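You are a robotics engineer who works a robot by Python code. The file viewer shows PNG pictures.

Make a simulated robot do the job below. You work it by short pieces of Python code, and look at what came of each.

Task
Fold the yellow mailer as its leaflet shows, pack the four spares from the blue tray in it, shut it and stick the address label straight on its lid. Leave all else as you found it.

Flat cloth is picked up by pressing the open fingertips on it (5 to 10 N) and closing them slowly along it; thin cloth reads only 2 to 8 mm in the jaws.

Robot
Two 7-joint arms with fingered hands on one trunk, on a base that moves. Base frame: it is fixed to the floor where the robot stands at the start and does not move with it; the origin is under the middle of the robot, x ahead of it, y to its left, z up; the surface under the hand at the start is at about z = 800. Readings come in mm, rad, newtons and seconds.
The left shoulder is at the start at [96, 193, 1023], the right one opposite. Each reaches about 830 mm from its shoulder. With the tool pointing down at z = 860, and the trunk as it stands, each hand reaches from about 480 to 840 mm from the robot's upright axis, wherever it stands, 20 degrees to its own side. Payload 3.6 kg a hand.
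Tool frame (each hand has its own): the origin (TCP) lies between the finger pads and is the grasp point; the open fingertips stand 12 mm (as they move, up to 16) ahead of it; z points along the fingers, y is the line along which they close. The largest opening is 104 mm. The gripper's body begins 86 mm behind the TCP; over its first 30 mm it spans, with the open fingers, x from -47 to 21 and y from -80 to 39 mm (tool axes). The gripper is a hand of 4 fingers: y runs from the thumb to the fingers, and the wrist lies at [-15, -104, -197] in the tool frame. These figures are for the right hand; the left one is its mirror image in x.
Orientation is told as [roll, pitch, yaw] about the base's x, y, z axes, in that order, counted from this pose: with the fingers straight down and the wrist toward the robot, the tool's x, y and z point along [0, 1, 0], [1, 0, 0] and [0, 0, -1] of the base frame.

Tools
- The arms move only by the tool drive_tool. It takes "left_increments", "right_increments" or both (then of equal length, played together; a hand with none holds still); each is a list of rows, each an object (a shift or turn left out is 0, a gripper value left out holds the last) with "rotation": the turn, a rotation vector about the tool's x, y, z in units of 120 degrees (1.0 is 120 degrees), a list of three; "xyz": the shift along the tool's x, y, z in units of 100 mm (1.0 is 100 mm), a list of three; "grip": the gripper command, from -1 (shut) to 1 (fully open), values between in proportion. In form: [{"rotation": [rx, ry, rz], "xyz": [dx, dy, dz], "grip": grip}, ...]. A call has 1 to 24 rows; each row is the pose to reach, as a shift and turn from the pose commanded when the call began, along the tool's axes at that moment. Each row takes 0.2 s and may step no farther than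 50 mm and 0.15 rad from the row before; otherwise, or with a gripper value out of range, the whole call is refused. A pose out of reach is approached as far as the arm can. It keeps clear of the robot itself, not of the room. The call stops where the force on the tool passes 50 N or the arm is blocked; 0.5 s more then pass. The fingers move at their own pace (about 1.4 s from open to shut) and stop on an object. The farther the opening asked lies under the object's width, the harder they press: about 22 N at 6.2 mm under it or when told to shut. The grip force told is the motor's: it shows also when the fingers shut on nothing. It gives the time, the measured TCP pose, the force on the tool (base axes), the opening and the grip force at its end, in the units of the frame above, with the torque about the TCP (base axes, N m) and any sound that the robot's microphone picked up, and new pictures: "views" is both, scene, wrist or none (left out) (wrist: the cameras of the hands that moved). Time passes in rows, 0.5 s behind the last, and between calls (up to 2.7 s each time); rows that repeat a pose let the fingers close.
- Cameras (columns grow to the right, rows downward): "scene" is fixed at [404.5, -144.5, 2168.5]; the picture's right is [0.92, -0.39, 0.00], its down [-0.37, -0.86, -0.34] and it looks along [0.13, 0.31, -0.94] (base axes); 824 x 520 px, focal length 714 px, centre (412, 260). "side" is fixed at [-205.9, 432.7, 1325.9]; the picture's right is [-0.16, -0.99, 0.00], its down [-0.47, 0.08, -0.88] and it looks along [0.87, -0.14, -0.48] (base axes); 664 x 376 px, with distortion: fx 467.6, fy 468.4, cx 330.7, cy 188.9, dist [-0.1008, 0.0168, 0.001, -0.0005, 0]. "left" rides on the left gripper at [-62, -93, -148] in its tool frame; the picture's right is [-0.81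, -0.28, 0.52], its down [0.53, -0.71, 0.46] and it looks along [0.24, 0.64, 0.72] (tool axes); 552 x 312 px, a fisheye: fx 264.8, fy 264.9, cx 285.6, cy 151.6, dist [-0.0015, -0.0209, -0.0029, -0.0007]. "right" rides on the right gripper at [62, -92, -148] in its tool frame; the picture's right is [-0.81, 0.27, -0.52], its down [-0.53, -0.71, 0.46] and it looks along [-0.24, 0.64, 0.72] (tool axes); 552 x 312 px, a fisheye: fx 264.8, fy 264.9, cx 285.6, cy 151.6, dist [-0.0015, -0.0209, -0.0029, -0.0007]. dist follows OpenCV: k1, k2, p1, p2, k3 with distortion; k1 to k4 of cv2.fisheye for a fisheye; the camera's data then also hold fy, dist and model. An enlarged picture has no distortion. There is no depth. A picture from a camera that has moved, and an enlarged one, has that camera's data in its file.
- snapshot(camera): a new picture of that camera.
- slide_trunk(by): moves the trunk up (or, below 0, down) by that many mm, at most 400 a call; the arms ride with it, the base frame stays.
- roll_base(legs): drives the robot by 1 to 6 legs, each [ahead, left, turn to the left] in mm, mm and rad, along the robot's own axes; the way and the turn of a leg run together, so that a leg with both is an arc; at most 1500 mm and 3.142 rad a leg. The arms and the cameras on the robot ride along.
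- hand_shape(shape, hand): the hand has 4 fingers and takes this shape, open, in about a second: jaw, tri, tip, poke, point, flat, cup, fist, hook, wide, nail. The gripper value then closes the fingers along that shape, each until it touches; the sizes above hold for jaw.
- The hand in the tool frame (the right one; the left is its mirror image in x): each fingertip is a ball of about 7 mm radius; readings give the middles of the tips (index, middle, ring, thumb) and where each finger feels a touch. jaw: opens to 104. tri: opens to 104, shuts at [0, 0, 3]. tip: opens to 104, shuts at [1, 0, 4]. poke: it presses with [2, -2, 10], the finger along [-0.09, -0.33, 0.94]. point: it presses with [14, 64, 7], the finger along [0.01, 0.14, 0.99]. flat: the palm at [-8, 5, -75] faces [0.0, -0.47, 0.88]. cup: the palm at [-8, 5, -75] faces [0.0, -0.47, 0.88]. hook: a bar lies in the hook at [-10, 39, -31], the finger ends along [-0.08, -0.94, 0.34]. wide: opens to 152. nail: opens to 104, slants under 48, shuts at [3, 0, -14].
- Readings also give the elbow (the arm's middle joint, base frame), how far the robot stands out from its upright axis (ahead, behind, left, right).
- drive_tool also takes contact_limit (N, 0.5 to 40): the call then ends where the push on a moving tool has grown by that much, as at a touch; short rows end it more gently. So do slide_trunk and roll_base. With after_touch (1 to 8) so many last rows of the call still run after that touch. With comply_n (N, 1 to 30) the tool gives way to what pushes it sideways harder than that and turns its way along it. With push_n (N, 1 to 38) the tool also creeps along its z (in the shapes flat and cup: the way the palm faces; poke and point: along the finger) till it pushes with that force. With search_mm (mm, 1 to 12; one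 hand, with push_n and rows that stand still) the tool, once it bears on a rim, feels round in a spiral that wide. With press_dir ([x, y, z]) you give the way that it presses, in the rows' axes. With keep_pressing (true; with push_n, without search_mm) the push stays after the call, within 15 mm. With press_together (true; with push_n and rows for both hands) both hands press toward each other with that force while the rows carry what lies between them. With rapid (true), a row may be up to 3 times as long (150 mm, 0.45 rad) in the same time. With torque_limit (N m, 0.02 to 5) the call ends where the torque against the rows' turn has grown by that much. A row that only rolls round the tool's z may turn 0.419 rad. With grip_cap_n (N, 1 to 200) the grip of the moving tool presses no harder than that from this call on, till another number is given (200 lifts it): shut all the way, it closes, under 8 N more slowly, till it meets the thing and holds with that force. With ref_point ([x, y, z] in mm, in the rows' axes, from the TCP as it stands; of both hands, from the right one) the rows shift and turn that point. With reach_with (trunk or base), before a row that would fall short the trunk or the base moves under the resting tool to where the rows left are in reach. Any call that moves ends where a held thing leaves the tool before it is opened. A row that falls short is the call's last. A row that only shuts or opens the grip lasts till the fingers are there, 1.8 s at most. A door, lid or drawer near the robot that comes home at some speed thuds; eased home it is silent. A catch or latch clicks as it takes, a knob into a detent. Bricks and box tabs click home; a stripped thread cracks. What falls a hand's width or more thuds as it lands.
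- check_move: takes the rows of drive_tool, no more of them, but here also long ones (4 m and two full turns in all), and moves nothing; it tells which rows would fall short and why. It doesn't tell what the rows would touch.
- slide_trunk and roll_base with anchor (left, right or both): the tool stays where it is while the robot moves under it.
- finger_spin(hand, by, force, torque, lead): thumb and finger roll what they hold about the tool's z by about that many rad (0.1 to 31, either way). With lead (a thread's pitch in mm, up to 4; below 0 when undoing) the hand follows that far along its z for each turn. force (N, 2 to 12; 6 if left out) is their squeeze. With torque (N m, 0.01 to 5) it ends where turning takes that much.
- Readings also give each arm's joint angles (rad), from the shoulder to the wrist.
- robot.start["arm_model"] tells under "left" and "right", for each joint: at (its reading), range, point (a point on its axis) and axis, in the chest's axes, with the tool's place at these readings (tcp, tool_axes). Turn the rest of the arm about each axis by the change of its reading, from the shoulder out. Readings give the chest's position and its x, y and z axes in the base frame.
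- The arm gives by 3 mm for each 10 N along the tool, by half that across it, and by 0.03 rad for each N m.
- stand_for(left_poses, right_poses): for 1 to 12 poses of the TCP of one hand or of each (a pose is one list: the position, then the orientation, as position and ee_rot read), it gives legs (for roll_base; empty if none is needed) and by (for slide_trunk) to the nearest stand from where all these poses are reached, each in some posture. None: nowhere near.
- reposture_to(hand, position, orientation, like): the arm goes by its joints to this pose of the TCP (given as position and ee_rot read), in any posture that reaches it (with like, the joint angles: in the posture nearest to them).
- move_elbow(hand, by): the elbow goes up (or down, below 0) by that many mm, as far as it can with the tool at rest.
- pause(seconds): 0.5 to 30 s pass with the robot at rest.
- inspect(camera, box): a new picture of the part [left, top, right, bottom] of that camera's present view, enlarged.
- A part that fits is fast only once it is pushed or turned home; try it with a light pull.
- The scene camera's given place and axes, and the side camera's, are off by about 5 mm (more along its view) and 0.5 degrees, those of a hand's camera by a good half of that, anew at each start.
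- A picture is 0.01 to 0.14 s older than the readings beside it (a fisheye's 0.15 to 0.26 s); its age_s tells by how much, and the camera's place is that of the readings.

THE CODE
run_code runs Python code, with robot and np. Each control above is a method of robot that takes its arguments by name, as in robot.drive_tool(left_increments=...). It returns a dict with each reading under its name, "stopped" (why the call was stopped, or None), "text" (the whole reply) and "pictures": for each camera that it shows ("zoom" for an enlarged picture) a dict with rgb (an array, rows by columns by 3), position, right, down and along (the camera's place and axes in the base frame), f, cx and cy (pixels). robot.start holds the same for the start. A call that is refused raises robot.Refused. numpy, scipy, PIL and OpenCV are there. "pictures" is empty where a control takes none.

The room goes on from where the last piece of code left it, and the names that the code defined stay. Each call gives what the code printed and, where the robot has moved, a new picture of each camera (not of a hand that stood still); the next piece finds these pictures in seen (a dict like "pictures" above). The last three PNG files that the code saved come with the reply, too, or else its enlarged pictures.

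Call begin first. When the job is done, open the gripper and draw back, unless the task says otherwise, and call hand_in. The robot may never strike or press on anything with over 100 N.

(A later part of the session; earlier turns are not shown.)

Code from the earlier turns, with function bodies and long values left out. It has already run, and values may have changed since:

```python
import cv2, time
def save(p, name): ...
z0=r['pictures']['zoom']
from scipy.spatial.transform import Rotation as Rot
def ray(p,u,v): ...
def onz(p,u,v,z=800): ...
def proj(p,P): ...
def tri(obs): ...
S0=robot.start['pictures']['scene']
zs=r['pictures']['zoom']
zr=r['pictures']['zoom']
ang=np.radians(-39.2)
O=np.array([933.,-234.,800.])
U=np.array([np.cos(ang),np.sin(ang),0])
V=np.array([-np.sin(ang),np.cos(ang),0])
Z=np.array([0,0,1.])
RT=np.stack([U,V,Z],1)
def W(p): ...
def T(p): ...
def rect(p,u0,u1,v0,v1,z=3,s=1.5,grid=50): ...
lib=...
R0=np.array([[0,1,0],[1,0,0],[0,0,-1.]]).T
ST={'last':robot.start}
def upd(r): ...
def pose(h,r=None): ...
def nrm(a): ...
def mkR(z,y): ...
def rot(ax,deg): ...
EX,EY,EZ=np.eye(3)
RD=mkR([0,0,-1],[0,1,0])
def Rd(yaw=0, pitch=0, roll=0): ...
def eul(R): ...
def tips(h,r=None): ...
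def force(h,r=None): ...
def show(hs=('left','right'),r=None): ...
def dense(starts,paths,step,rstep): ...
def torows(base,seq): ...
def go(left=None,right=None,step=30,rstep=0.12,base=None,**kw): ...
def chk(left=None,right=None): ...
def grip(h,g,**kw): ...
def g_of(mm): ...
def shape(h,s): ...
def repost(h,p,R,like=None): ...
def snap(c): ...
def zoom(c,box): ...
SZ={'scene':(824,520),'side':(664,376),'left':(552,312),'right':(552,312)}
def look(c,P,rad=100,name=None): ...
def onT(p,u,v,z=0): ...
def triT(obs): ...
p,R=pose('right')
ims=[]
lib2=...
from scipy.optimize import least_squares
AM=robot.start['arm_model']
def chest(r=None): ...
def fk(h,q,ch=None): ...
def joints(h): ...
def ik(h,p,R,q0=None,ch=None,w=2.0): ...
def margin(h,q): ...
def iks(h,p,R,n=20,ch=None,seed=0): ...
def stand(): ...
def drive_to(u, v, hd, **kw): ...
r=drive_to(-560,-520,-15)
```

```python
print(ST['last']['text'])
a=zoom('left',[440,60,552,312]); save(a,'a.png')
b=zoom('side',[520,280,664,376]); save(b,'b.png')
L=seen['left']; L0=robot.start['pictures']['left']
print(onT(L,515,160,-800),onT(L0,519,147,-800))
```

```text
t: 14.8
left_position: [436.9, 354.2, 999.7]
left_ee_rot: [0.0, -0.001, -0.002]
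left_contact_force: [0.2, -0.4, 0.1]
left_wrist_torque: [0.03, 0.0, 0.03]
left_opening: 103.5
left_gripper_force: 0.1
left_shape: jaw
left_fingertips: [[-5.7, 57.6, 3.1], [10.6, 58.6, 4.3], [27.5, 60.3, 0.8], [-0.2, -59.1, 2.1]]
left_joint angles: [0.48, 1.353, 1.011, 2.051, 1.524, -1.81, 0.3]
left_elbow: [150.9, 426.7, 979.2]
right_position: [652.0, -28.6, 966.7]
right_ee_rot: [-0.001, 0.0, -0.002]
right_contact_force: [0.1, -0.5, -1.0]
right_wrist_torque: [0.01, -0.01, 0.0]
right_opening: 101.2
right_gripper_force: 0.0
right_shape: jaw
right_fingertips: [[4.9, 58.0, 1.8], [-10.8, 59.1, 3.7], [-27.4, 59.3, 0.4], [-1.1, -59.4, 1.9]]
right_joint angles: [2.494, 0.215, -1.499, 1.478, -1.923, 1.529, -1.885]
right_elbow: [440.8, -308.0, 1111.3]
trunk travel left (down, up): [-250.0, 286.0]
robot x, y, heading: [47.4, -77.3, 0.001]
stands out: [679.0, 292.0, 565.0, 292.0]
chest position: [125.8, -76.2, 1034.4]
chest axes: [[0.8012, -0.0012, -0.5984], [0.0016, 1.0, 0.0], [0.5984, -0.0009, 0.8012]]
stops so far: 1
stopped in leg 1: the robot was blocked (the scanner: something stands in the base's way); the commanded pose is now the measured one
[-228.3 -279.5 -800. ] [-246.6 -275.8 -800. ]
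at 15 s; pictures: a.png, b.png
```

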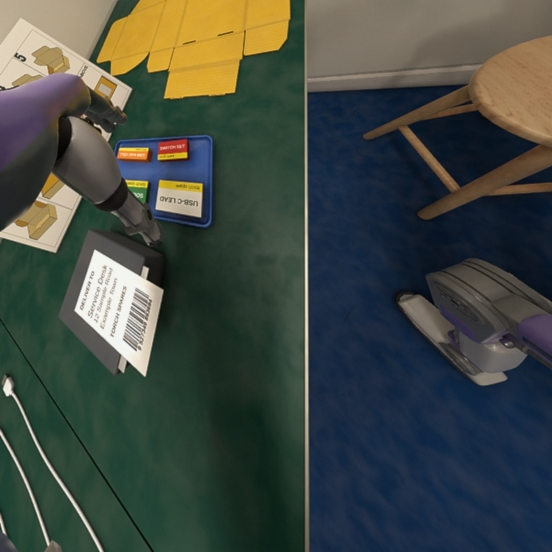

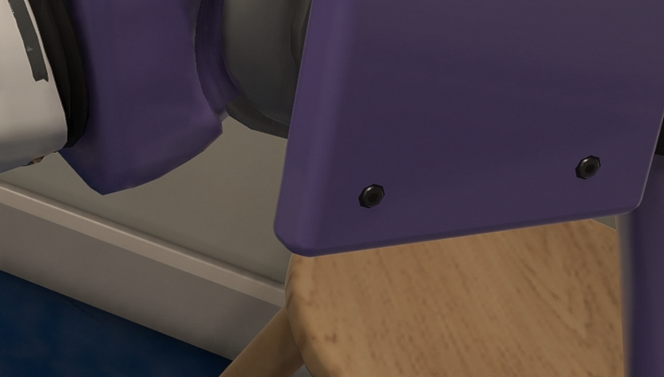

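```python
print(onT(a,365,137,-800),onT(a,420,214,-800),onT(a,398,297,-800),onT(a,500,380,-800), onT(a,310,92,-800))
print(chk(right=([-400,-60,220],Rd(-110,-20))))
r=go(right=([-400,-60,220],Rd(-110,-20))); show('right')
```

```text
[-227.2 -272.8 -800. ] [-514.1 -375.8 -800. ] [-791.3 -298.7 -800. ] [-901.5 -448.  -800. ] [  20.7 -102.8 -800. ]
every row is in reach
right fingertips at the last pose, as now bent (base frame): [[616.0, -71.0, 996.0], [602.0, -80.0, 994.0], [590.0, -90.0, 998.0], [555.0, 20.0, 1037.0]]
R p [-400.7  -61.1  218.8] z [-0.32, 0.12, -0.94] y [0.88, -0.32, -0.34] F [-1.2  0.3  0. ] open 101.2 gf 0.0 elb [-384. -341.  369.]
at 17 s; pictures: scene, right, side
```

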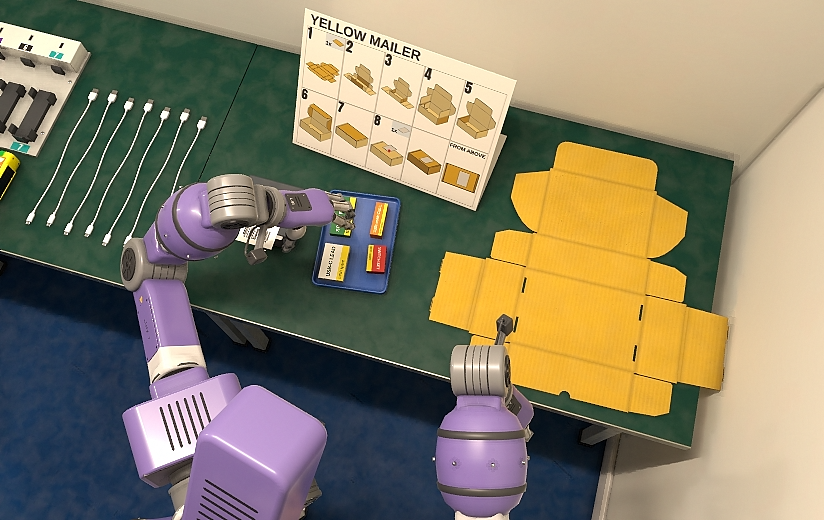

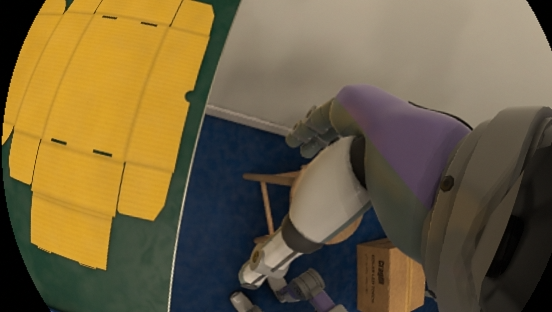

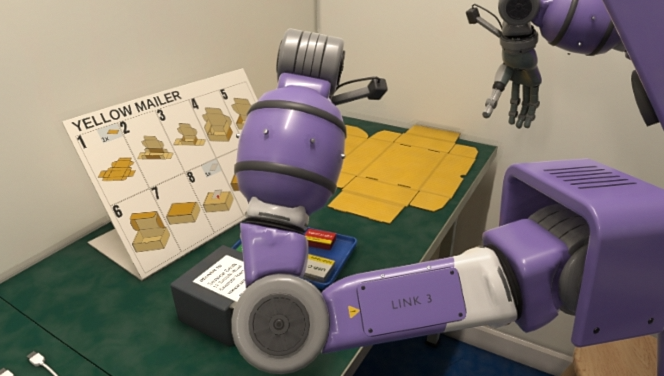

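```python
Rr=seen['right']
save(rect(Rr,-1200,150,-1300,100,z=-800,s=0.6,grid=100),'a.png')
b=zoom('right',[200,130,460,312]); save(b,'b.png')
print(b['position'],T(b['position']))
```

```text
[ 618.    33.1 1191. ] [-412.9    7.9  391. ]
at 17 s; pictures: a.png, b.png
```

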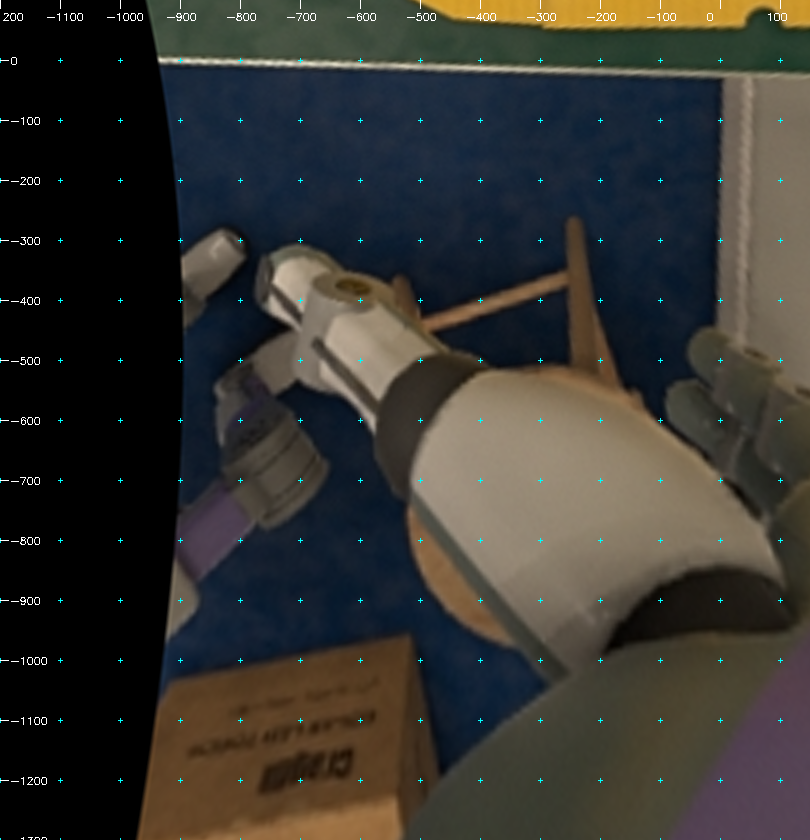

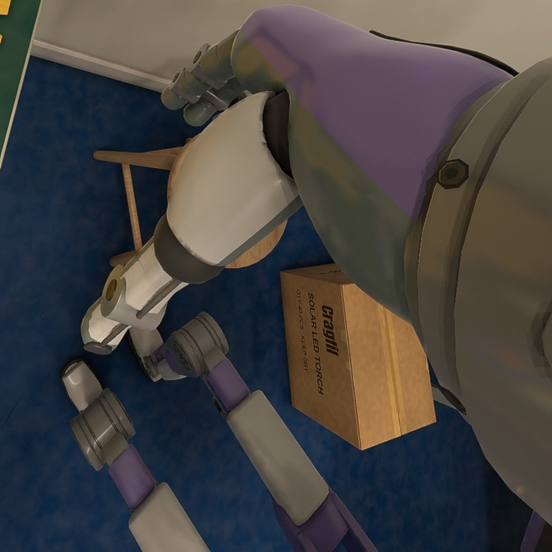

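```python
r=go(right=([-400,-20,200],Rd(-50,0)))
r=upd(robot.roll_base(legs=[[0,0,float(np.radians(25.7))]])); print(r['stopped'],stand())
if not r['stopped']:
    r=drive_to(-800,-330,-25); show(); print(stand())
```

```text
None (array([-786.7, -439.8]), np.float64(-25.131490778139124))
L p [-1026.1   208.6   198. ] z [-0.0, 0.0, -1.0] y [0.42, 0.91, 0.0] F [ 0.1 -0.6  0.3] open 103.5 gf 0.1 elb [-1211.   -21.   174.]
R p [-634.6  218.5  199.1] z [0.0, 0.0, -1.0] y [0.41, 0.91, 0.0] F [ 1.  -0.1 -0.5] open 101.2 gf 0.2 elb [-447.  -77.  360.]
(array([-798.7, -327.3]), np.float64(-25.188786557652193))
at 23 s; pictures: scene, right, left, side
```

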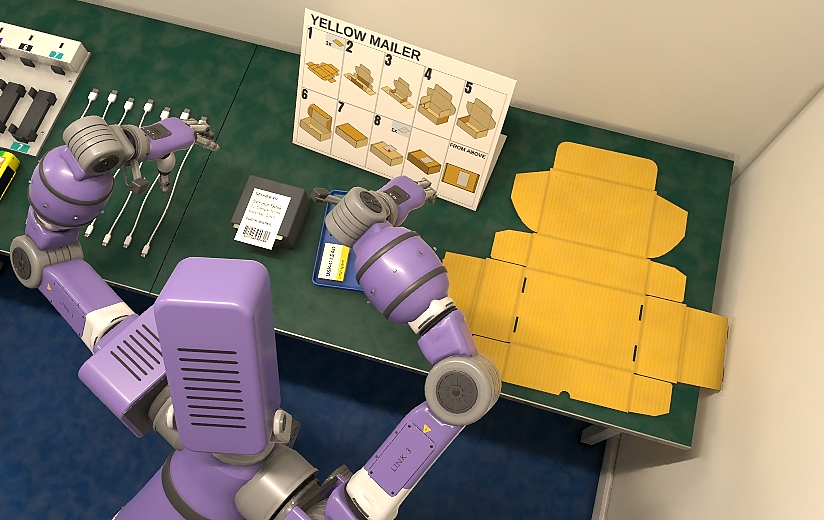

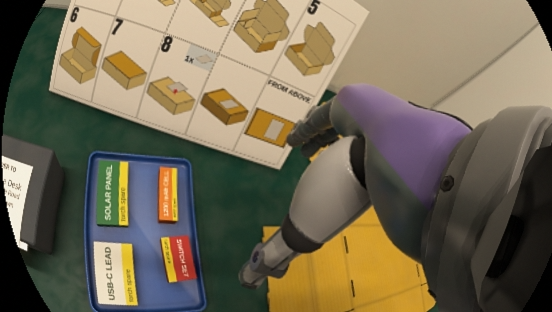

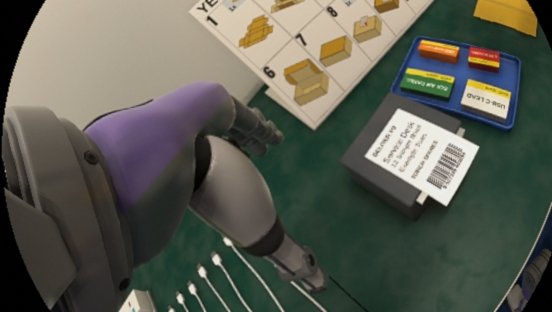

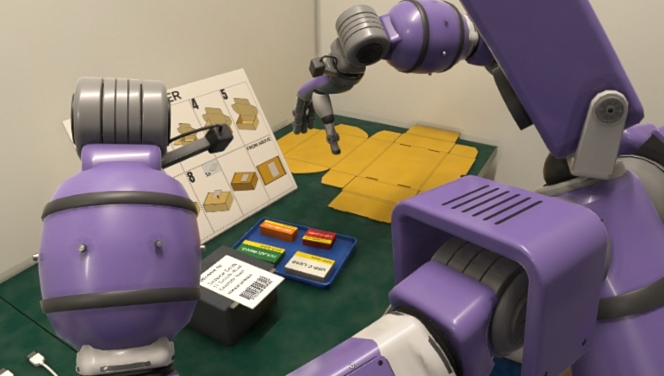

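```python
LZ=zoom('left',[330,60,500,230]); save(LZ,'a.png')
SLZ=zoom('scene',[220,165,320,260]); save(SLZ,'b.png')
DZ=zoom('side',[160,205,370,350]); save(DZ,'c.png')
RZ=zoom('right',[70,140,230,312])
Sd=seen['side']
print('leaflet top R',triT([(S0,518,80),(Sd,243,69)]),'top L',triT([(S0,305,8),(robot.start['pictures']['side'],63,121)]))
```

```text
leaflet top R (array([-486.9,  504.5,  262.4]), array([2.4, 2.4])) top L (array([-907.7,  546.5,  266.2]), array([1.9, 1.9]))
at 23 s; pictures: a.png, b.png, c.png
```

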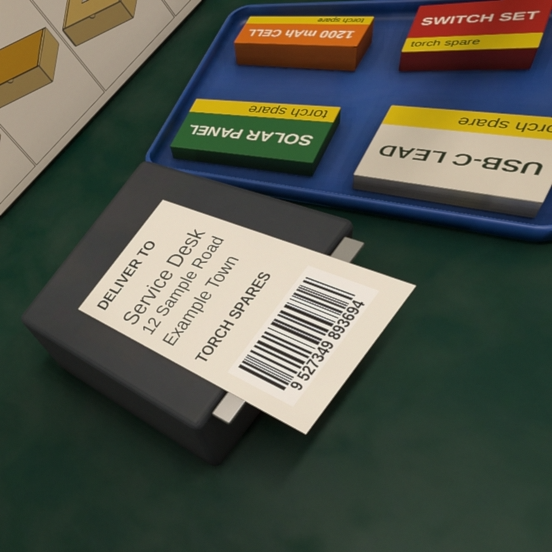

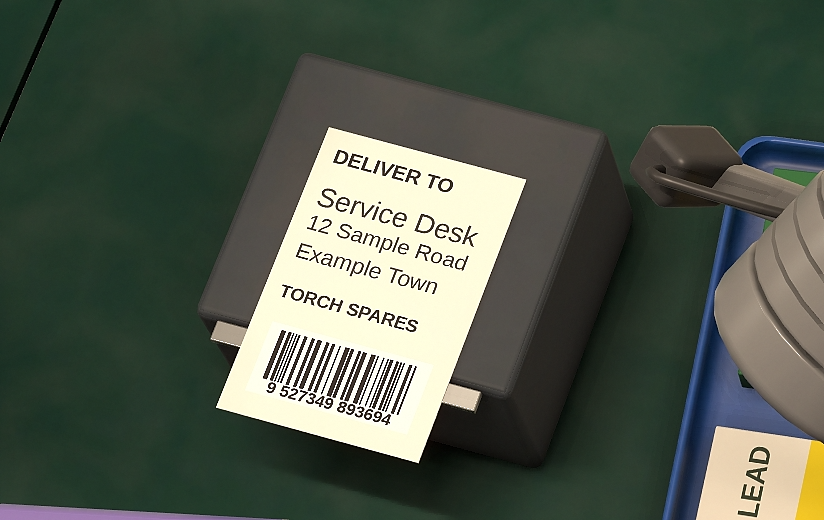

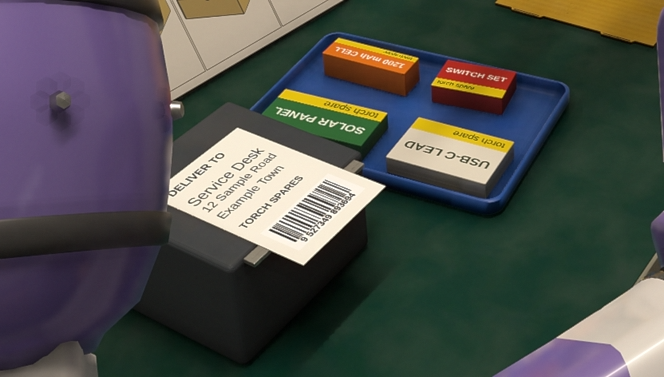

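```python
Rg=Rd(-40)
print(chk(right=[([-400,130,170],Rg),([-254,186,60],Rg),([-254,186,12],Rg),([-304,111,12],Rg)]))
r=go(right=[([-400,130,170],Rg,0.6),([-254,186,60],Rg)]); show('right')
r=go(right=([-254,186,30],Rg)); show('right')
r=go(right=([-254,186,5],Rg),step=3,contact_limit=3); show('right'); print(tips('right')); print(r['text'])
```

```text
every row is in reach
right fingertips at the last pose, as now bent (base frame): [[824.0, 60.0, 811.0], [828.0, 43.0, 809.0], [832.0, 28.0, 813.0], [710.0, 32.0, 811.0]]
R p [-252.6  184.9   58.6] z [-0.0, 0.0, -1.0] y [0.64, 0.77, 0.0] F [-0.6  0.9  0.9] open 82.6 gf 0.1 elb [-299. -193.  258.]
R p [-256.7  185.4   31. ] z [0.0, 0.0, -1.0] y [0.65, 0.76, 0.0] F [ 0.5 -0.6  0.1] open 82.6 gf 0.1 elb [-300. -193.  250.]
STOPPED: stopped in row 9 (right hand): the force on the tool changed by as much as was asked; the commanded pose now lies on the row's line, as far along as the tool got
R p [-252.1  188.4   16.1] z [0.0, 0.0, -1.0] y [0.64, 0.77, 0.0] F [-0.  -0.4  2.2] open 82.6 gf 0.2 elb [-300. -194.  241.]
  > right_touch: [-, [-9.1, 50.1, 11.6], -, -]
[[-225.5  229.1   12.6]
 [-211.7  219.4   12.1]
 [-199.8  208.8   16.9]
 [-284.   150.2   13.5]]
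t: 29.6
left_position: [269.3, 576.1, 998.4]
left_ee_rot: [0.001, -0.002, 0.448]
left_contact_force: [-0.7, -0.6, -0.5]
left_wrist_torque: [0.0, -0.01, -0.01]
left_opening: 103.5
left_gripper_force: 0.1
left_shape: jaw
left_fingertips: [[-5.7, 57.6, 3.1], [10.6, 58.6, 4.3], [27.5, 60.3, 0.8], [-0.2, -59.1, 2.1]]
left_joint angles: [0.482, 1.354, 1.012, 2.049, 1.525, -1.81, 0.3]
left_elbow: [-18.3, 514.7, 978.1]
right_position: [856.7, 71.3, 816.1]
right_ee_rot: [-0.003, -0.003, 0.192]
right_contact_force: [-0.3, -0.3, 2.2]
right_wrist_torque: [-0.02, -0.09, -0.03]
right_opening: 82.6
right_gripper_force: 0.2
right_shape: jaw
right_fingertips: [[5.7, 48.3, 3.6], [-11.1, 49.7, 4.2], [-27.1, 49.2, -0.6], [0.1, -49.7, 2.5]]
right_touch: [-, [-9.1, 50.1, 11.6], -, -]
right_joint angles: [2.321, 0.789, -1.778, 1.368, -2.007, 1.051, -2.143]
right_elbow: [577.9, -194.2, 1041.3]
right joints allow a turn about the tool's z of: [1.396, -0.524]
trunk travel left (down, up): [-249.0, 287.0]
robot x, y, heading: [107.4, 17.6, 0.447]
stands out: [768.0, 292.0, 565.0, 464.0]
chest position: [179.2, 51.4, 1033.7]
chest axes: [[0.7214, 0.3476, -0.5989], [-0.4341, 0.9009, -0.0001], [0.5395, 0.26, 0.8008]]
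stops so far: 1
stopped in row 9 (right hand): the force on the tool changed by as much as was asked; the commanded pose now lies on the row's line, as far along as the tool got
at 30 s; pictures: scene, right, side
```

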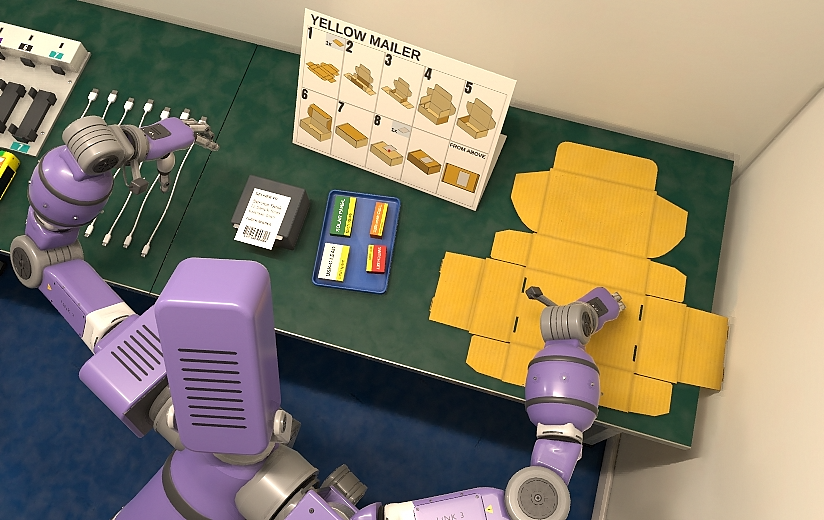

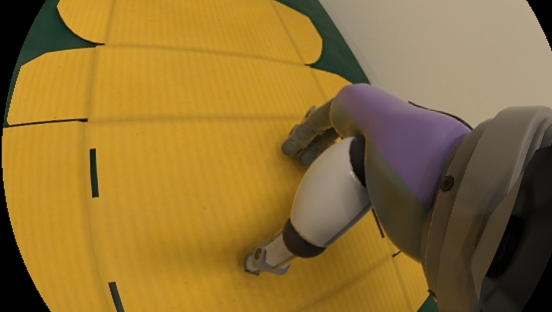

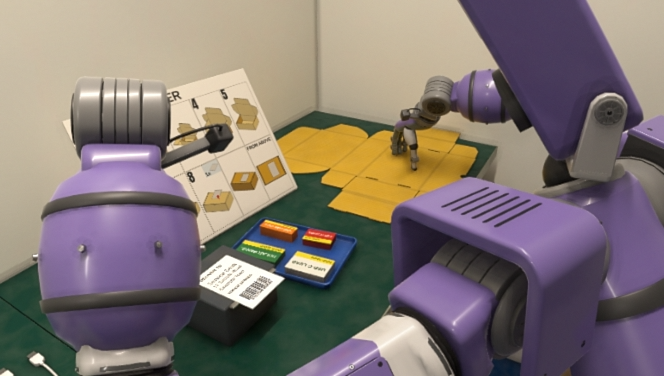

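```python
lib3=r'''
CMD={}
def cmd(h):
    return CMD.get(h) or pose(h)
def blend(h,c,k):
    p,R=pose(h); rv=Rot.from_matrix(c[1].T@R).as_rotvec()
    if np.linalg.norm(p-c[0])>14 or np.linalg.norm(rv)>0.08: return p,R
    return c[0]+k*(p-c[0]), c[1]@Rot.from_rotvec(k*rv).as_matrix()
def go(left=None,right=None,step=30,rstep=0.12,k=0.3,**kw):
    paths={h:(w if isinstance(w,list) else [w]) for h,w in (('left',left),('right',right)) if w is not None}
    st={h:cmd(h) for h in paths}
    D=dense(st,paths,step,rstep); n=len(next(iter(D.values())))
    for i in range(0,n,24):
        a={h+'_increments':torows(st[h],D[h][i:i+24]) for h in D}
        r=upd(robot.drive_tool(**a,**kw))
        if r['stopped']: break
        st={h:D[h][min(i+24,n)-1][:2] for h in D}
        if 'push_n' in kw: st={h:pose(h) for h in D}
    for h in paths:
        if r['stopped'] or 'push_n' in kw or 'comply_n' in kw: CMD[h]=None
        else: CMD[h]=blend(h,st[h],k if np.linalg.norm(force(h))<2.5 else 0)
    if r['stopped']: CMD.clear()
    return r
def repost(h,p,R,like=None):
    k={} if like is None else {'like':[float(x) for x in like]}
    CMD[h]=None
    return upd(robot.reposture_to(hand=h,position=W(p).tolist(),orientation=eul(R).tolist(),**k))
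def rel(h,d,R=None,g=None,**kw):
    p,Q=cmd(h); return go(**{h:(p+np.array(d,float),Q if R is None else R,g)},**kw)
def top(u0=-640,u1=0,v0=-120,v1=520,z=4,s=1.3,name='a.png'):
    c=np.array([[u0,v0,z],[u0,v1,z],[u1,v0,z],[u1,v1,z]]); q=proj(S0,W(c))
    p=zoom('scene',[max(0,q[:,0].min()),max(0,q[:,1].min()),min(824,q[:,0].max()),min(520,q[:,1].max())])
    save(rect(p,u0,u1,v0,v1,z,s),name); return p
'''
exec(lib3); open('lib3.py','w').write(lib3)
r=rel('right',[0,0,0],push_n=8); show('right')
p,R=pose('right')
r=go(right=(p+[-50,-75,0],R),step=6,push_n=8); show('right'); print(r['text'][-600:])
```

```text
R p [-252.3  187.9   15.7] z [0.01, 0.01, -1.0] y [0.64, 0.77, 0.01] F [ 0.1 -1.6  4.5] open 83.1 gf 0.1 elb [-298. -194.  244.]
  > right_touch: [-, [-8.5, 50.2, 11.7], -, -]
R p [-302.3  112.4   14.5] z [0.01, 0.01, -1.0] y [0.64, 0.77, 0.01] F [0.  2.3 7.5] open 81.0 gf 0.1 elb [-276. -253.  241.]
  > right_touch: [-, [-8.9, 49.0, 11.9], -, -]
shape: jaw
right_fingertips: [[5.7, 48.3, 3.6], [-10.8, 48.5, 3.9], [-27.1, 49.2, -0.6], [0.1, -50.7, 2.8]]
right_touch: [-, [-8.9, 49.0, 11.9], -, -]
right_joint angles: [2.344, 1.007, -1.78, 1.84, -2.152, 1.185, -1.902]
right_elbow: [558.8, -255.6, 1041.4]
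right joints allow a turn about the tool's z of: [2.443, -0.698]
trunk travel left (down, up): [-249.0, 287.0]
robot x, y, heading: [107.4, 17.6, 0.447]
stands out: [680.0, 292.0, 566.0, 511.0]
chest position: [179.2, 51.5, 1033.7]
chest axes: [[0.7215, 0.3475, -0.5989], [-0.4341, 0.9009, -0.0002], [0.5395, 0.2601, 0.8008]]
stops so far: 1
at 34 s; pictures: scene, right, side
```

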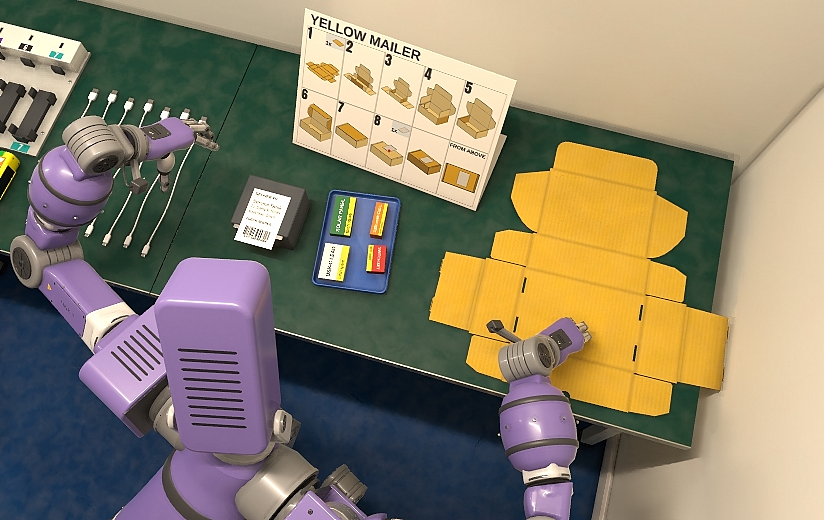

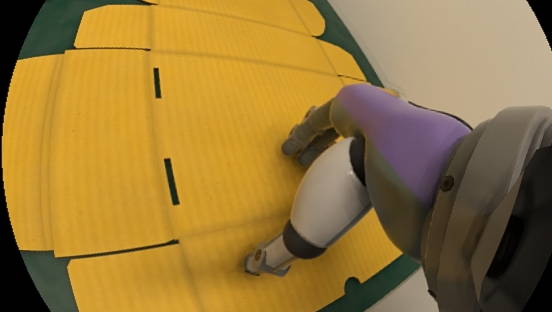

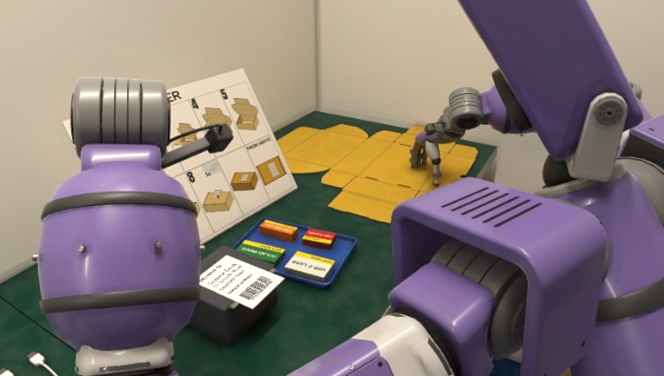

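```python
r=rel('right',[0,0,30])
r=go(right=([-420,60,150],Rd(-35)),left=([-900,150,200],Rd(-45))); show()
r=drive_to(-770,-230,-25.2); CMD.clear(); print(r['stopped'],stand())
if not r['stopped']:
    r=drive_to(-745,-205,-33); print(r['stopped'],stand())
show(); print(r['stands out'])
```

```text
L p [-897.8  149.1  200. ] z [-0.01, -0.0, -1.0] y [0.71, 0.7, -0.01] F [ 0.4 -0.8  0. ] open 103.5 gf 0.0 elb [-1205.    -8.   238.]
R p [-419.3   62.1  146.3] z [-0.0, -0.01, -1.0] y [0.57, 0.82, -0.01] F [ 0.5 -0.3 -0.2] open 84.2 gf 0.1 elb [-291. -253.  302.]
None (array([-770.6, -231.5]), np.float64(-24.673124542034458))
None (array([-746.3, -204.9]), np.float64(-33.152899909970635))
L p [-776.8  284.   199.2] z [-0.0, -0.01, -1.0] y [0.8, 0.6, -0.0] F [ 0.3 -0.4 -0.3] open 103.5 gf 0.1 elb [-1103.   174.   238.]
R p [-315.5  126.9  145.3] z [-0.0, -0.01, -1.0] y [0.68, 0.73, -0.01] F [ 0.9 -0.   1. ] open 84.2 gf 0.0 elb [-226. -205.  300.]
[585.0, 292.0, 571.0, 494.0]
at 39 s; pictures: scene, right, left, side
```

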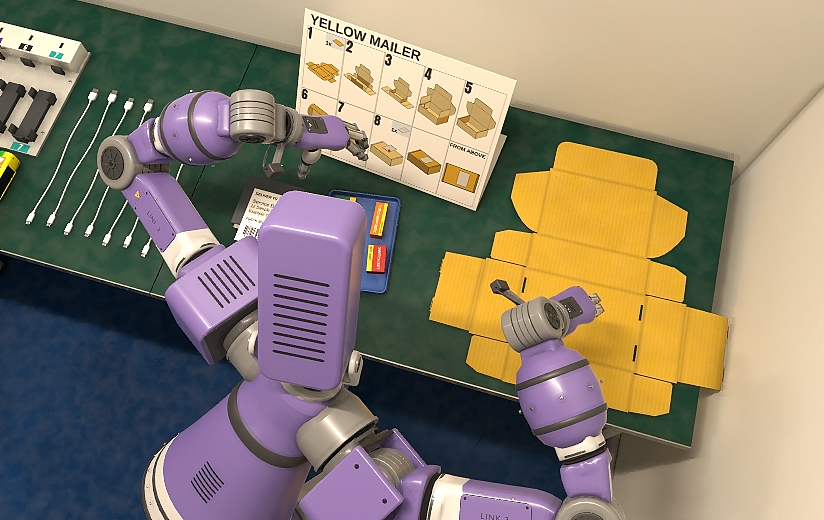

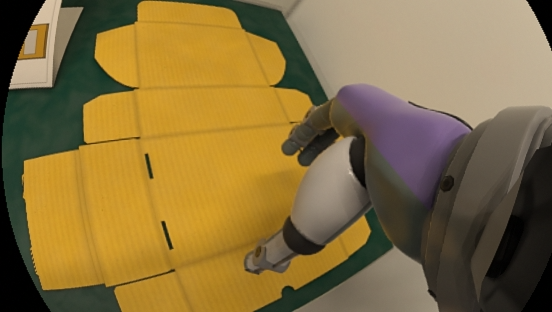

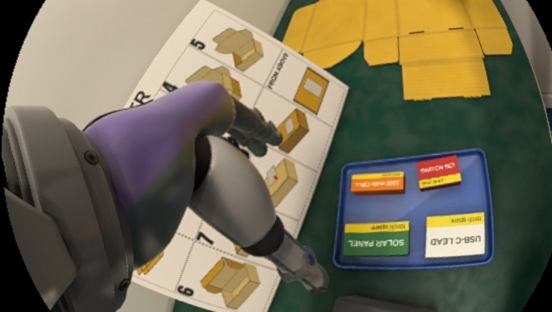

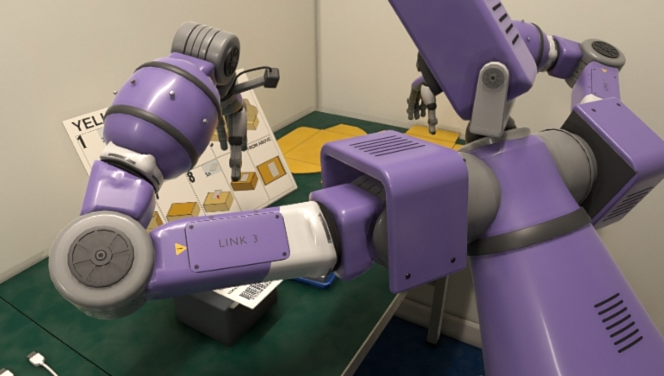

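```python
print(chk(left=[([-600,200,170],Rd(-70)),([-420,186,120],Rd(-80)),([-300,186,14],Rd(-80))]))
r=go(left=[([-640,200,150],Rd(-70))]); show('left')
r=shape('right','nail')
ims=[]
for mm in [80,60,48,40,30,20,10,0]:
    r=grip('right',g_of(mm)); print(mm,r['right_opening'],r['right_fingertips'])
    if mm in (60,40,20,0):
        ims.append(zoom('right',[210,110,350,290])['rgb'])
save(np.vstack([np.hstack(ims[:2]),np.hstack(ims[2:])]),'a.png')
```

```text
every row is in reach
left fingertips at the last pose, as now bent (base frame): [[865.0, 64.0, 811.0], [874.0, 79.0, 810.0], [884.0, 93.0, 814.0], [766.0, 127.0, 812.0]]
L p [-641.2  196.8  150.2] z [-0.0, -0.0, -1.0] y [0.94, 0.34, -0.0] F [-0.2 -0.2  0.3] open 103.5 gf 0.0 elb [-1030.   197.   365.]
80 72.7 [[1.0, 31.4, 5.1], [-8.9, -4.1, -49.9], [-24.6, -7.4, -57.1], [1.2, -35.0, 3.4]]
60 60.1 [[0.0, 37.6, -5.3], [-9.7, -3.9, -46.4], [-25.2, -6.8, -56.5], [0.8, -38.7, -6.2]]
48 47.5 [[0.1, 30.9, -14.4], [-9.7, -3.9, -46.4], [-25.3, -7.2, -54.9], [1.3, -31.4, -14.0]]
40 40.2 [[0.8, 26.4, -13.9], [-9.7, -3.9, -46.4], [-25.3, -7.2, -54.9], [1.5, -26.7, -14.9]]
30 28.8 [[1.4, 22.1, -12.9], [-9.7, -3.9, -46.4], [-25.1, -7.7, -55.8], [2.1, -22.5, -15.6]]
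20 18.9 [[3.5, 15.6, -12.7], [-9.7, -3.9, -46.4], [-25.0, -6.2, -56.7], [3.4, -18.3, -15.1]]
10 8.0 [[4.4, 9.3, -15.3], [-8.2, -3.9, -47.8], [-25.1, -7.3, -56.9], [2.3, -9.4, -17.1]]
0 0.2 [[5.7, 4.1, -12.8], [-9.0, -3.5, -46.7], [-24.4, -6.6, -54.5], [3.0, -7.4, -14.9]]
at 51 s; pictures: scene, right, left, side, a.png
```

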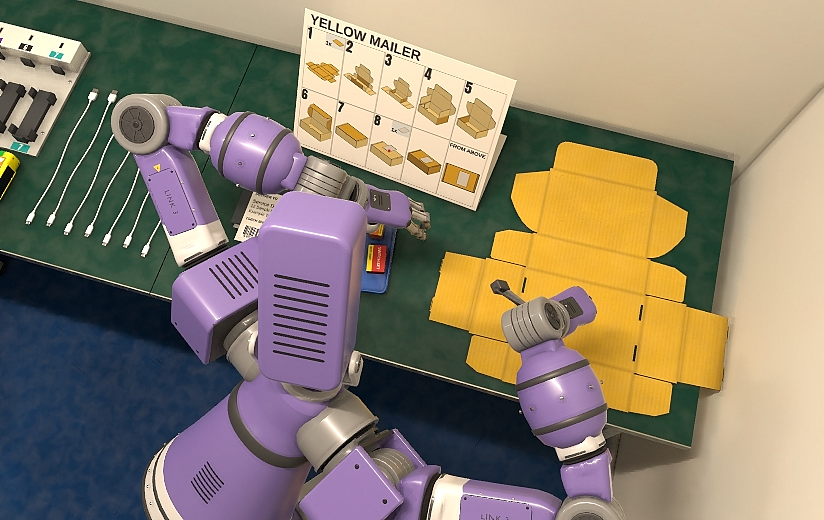

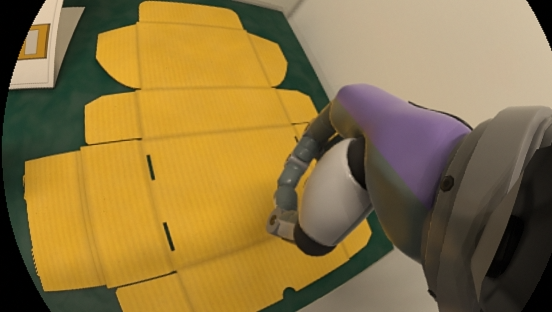

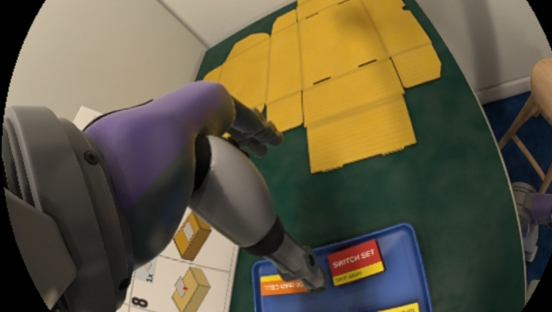

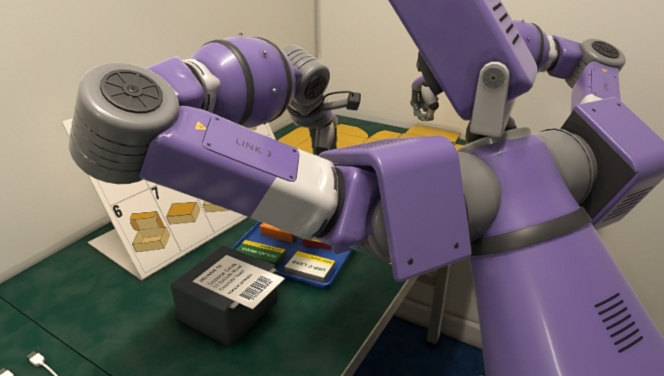

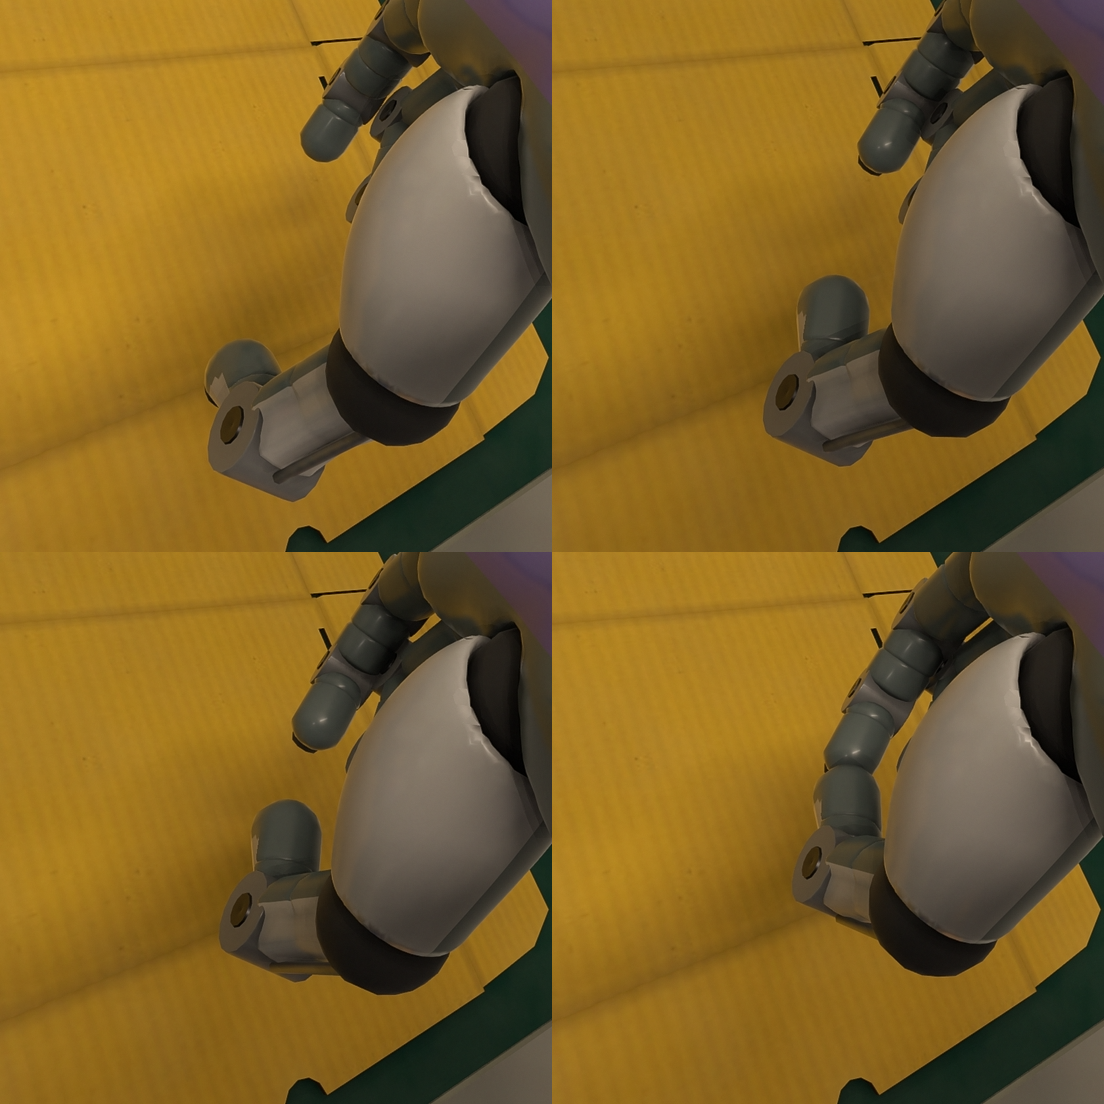

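```python
lib4=r'''
CAMP={'left':np.array([-62,-93,-148.]),'right':np.array([62,-92,-148.])}
def prof(h,cam,x=0,y0=-130,y1=130,z0_=-190,z1_=30,s=2.2):
    p,R=pose(h); c=snap(cam)
    cs=np.array([p+R@[x,y,z] for y in (y0,y1) for z in (z0_,z1_)]); q=proj(c,W(cs))
    zc=zoom(cam,[max(0,q[:,0].min()),max(0,q[:,1].min()),min(552,q[:,0].max()),min(312,q[:,1].max())])
    w=int((y1-y0)*s); hh=int((z1_-z0_)*s)
    yy,zz=np.meshgrid(y0+np.arange(w)/s,z0_+np.arange(hh)/s)
    P=p+np.stack([np.full(yy.size,x),yy.ravel(),zz.ravel()],1)@R.T
    q=proj(zc,W(P)).astype(np.float32)
    im=cv2.remap(zc['rgb'],q[:,0].reshape(hh,w),q[:,1].reshape(hh,w),cv2.INTER_CUBIC)
    for y in range(int(np.ceil(y0/20))*20,y1,20):
        cv2.putText(im,str(y),(int((y-y0)*s)-10,10),0,0.3,(255,255,255),1)
        for z in range(int(np.ceil(z0_/20))*20,z1_,20):
            cv2.drawMarker(im,(int((y-y0)*s),int((z-z0_)*s)),(0,255,255),cv2.MARKER_CROSS,3,1)
    for z in range(int(np.ceil(z0_/20))*20,z1_,20): cv2.putText(im,str(z),(0,int((z-z0_)*s)+3),0,0.3,(255,255,255),1)
    return im
'''
exec(lib4); open('lib4.py','w').write(lib4)
print(chk(left=([-600,170,170],Rd(-75,38)),right=([-300,130,130],Rd(0))))
r=go(left=([-600,170,170],Rd(-75,38)),right=([-300,130,130],Rd(0),g_of(40))); show()
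print(T(snap('left')['position']))
save(prof('right','left'),'a.png')
```

```text
left hand would fall short: row 1 (row 1: joint 4 at its end (1 is at the shoulder); short by 45.0 mm and 0.576 rad; the last pose is in reach with the trunk moved by 200.0 mm; with reach_with the robot looks for a place from which the rows are in reach)
left fingertips at the last pose, as now bent (base frame): [[619.0, 252.0, 1003.0], [627.0, 266.0, 1003.0], [633.0, 283.0, 1007.0], [537.0, 295.0, 932.0]]
right fingertips at the last pose, as now bent (base frame): [[782.0, 64.0, 944.0], [787.0, 48.0, 978.0], [798.0, 36.0, 986.0], [776.0, 54.0, 946.0]]
L p [-634.9  194.8  153. ] z [0.09, 0.02, -1.0] y [0.94, 0.33, 0.09] F [0.2 0.3 0.2] open 103.5 gf 0.1 elb [-1045.   196.   348.]
R p [-311.1  128.8  142.2] z [-0.01, -0.0, -1.0] y [0.51, 0.86, -0.01] F [-0.1 -0.3 -0.7] open 38.4 gf 0.0 elb [-225. -224.  288.]
  > left hand out of reach, approached as far as the arm can: row 2 (row 2: joint 4 at its end (1 is at the shoulder); short by 8.0 mm and 0.105 rad)
[-713.   102.1  293.3]
at 52 s; pictures: scene, right, left, side, a.png
```

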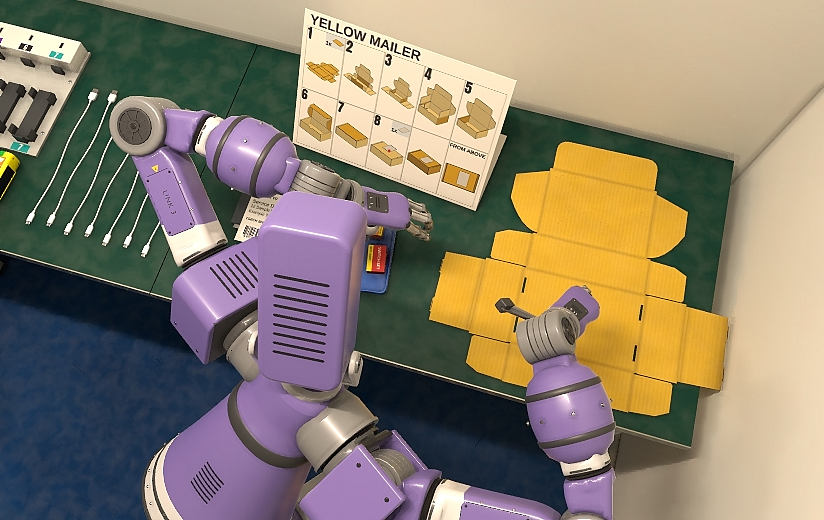

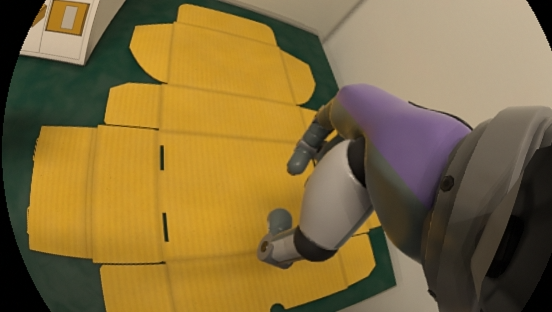

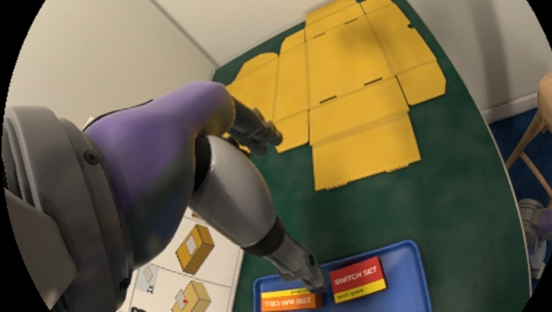

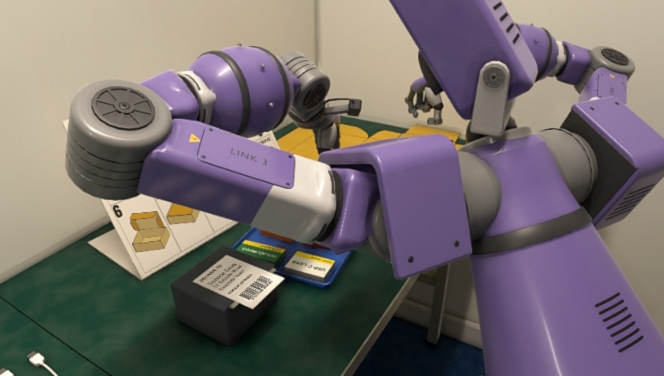

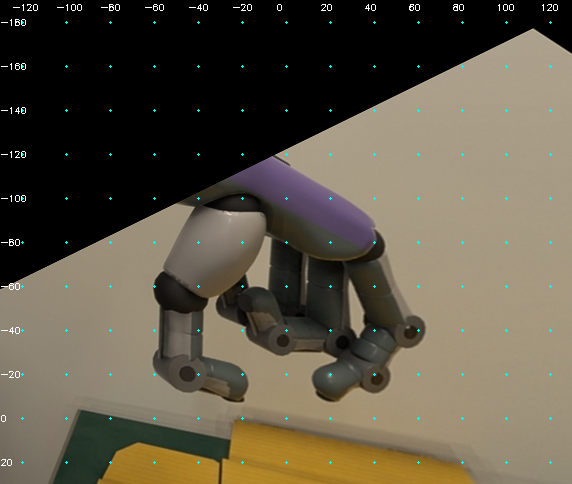

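```python
lib3=lib3.replace("        if r['stopped']: break\n","        if 'out of reach' in r['text'] and not r['stopped']: r['stopped']='out of reach'\n        if r['stopped']: break\n")
exec(lib3); open('lib3.py','w').write(lib3)
r=go(right=([-240,130,130],Rd(0))); show('right')
print(chk(left=[([-500,190,150],Rd(-75,5)),([-420,200,130],Rd(-75,35))]))
r=go(left=[([-500,190,150],Rd(-75,5)),([-420,200,130],Rd(-75,35))]); show()
print(T(snap('left')['position']))
save(prof('right','left',y0=-70,y1=70,z0_=-50,z1_=10,s=7),'a.png'); print(ST['last']['right_fingertips'])
ims=[]
for s in ['jaw','point','poke','flat','hook','wide']:
    r=shape('right',s); print(s,r['right_fingertips'])
    ims.append(prof('right','left',s=1.7))
save(np.vstack([np.hstack(ims[:3]),np.hstack(ims[3:])]),'b.png')
```

```text
R p [-239.9  127.7  129.9] z [0.0, -0.0, -1.0] y [-0.0, 1.0, -0.0] F [-0.2 -0.5  0.8] open 39.1 gf 0.0 elb [-219. -256.  255.]
every row is in reach
left fingertips at the last pose, as now bent (base frame): [[778.0, 160.0, 961.0], [786.0, 175.0, 961.0], [792.0, 191.0, 965.0], [693.0, 205.0, 895.0]]
L p [-418.6  201.7  131.6] z [0.55, 0.15, -0.82] y [0.79, 0.21, 0.57] F [-0.8 -0.1 -0.3] open 103.5 gf 0.0 elb [-868.  282.  302.]
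R p [-241.8  129.8  130. ] z [0.0, -0.0, -1.0] y [0.0, 1.0, -0.0] F [0.2 0.1 0. ] open 39.1 gf 0.0 elb [-222. -257.  256.]
[-555.4  100.8  201.1]
[[1.4, 27.4, -14.0], [-9.0, -3.5, -46.7], [-24.4, -6.6, -54.5], [2.3, -27.4, -15.3]]
jaw [[4.5, 55.6, 3.6], [-10.5, 55.5, 3.8], [-28.6, 53.1, 1.9], [0.4, -58.1, 1.9]]
point [[14.3, 67.0, -1.7], [-10.0, -7.4, -54.8], [-24.6, -10.2, -57.2], [19.3, 33.1, -27.1]]
poke [[2.3, 6.0, 5.5], [-9.6, -3.4, -43.4], [-24.8, -7.5, -47.8], [11.9, 1.2, -38.9]]
flat [[10.5, 92.2, -19.7], [-11.2, 101.6, -15.9], [-33.4, 88.3, -15.4], [43.6, 54.8, -46.4]]
hook [[7.9, 35.5, -14.4], [-10.6, 40.8, -6.9], [-28.4, 33.5, -15.1], [48.9, 49.1, -42.3]]
wide [[5.9, 80.8, -13.9], [-10.9, 82.4, -13.3], [-28.3, 77.8, -14.1], [5.8, -76.9, -9.4]]
at 63 s; pictures: scene, right, left, side, a.png, b.png
```

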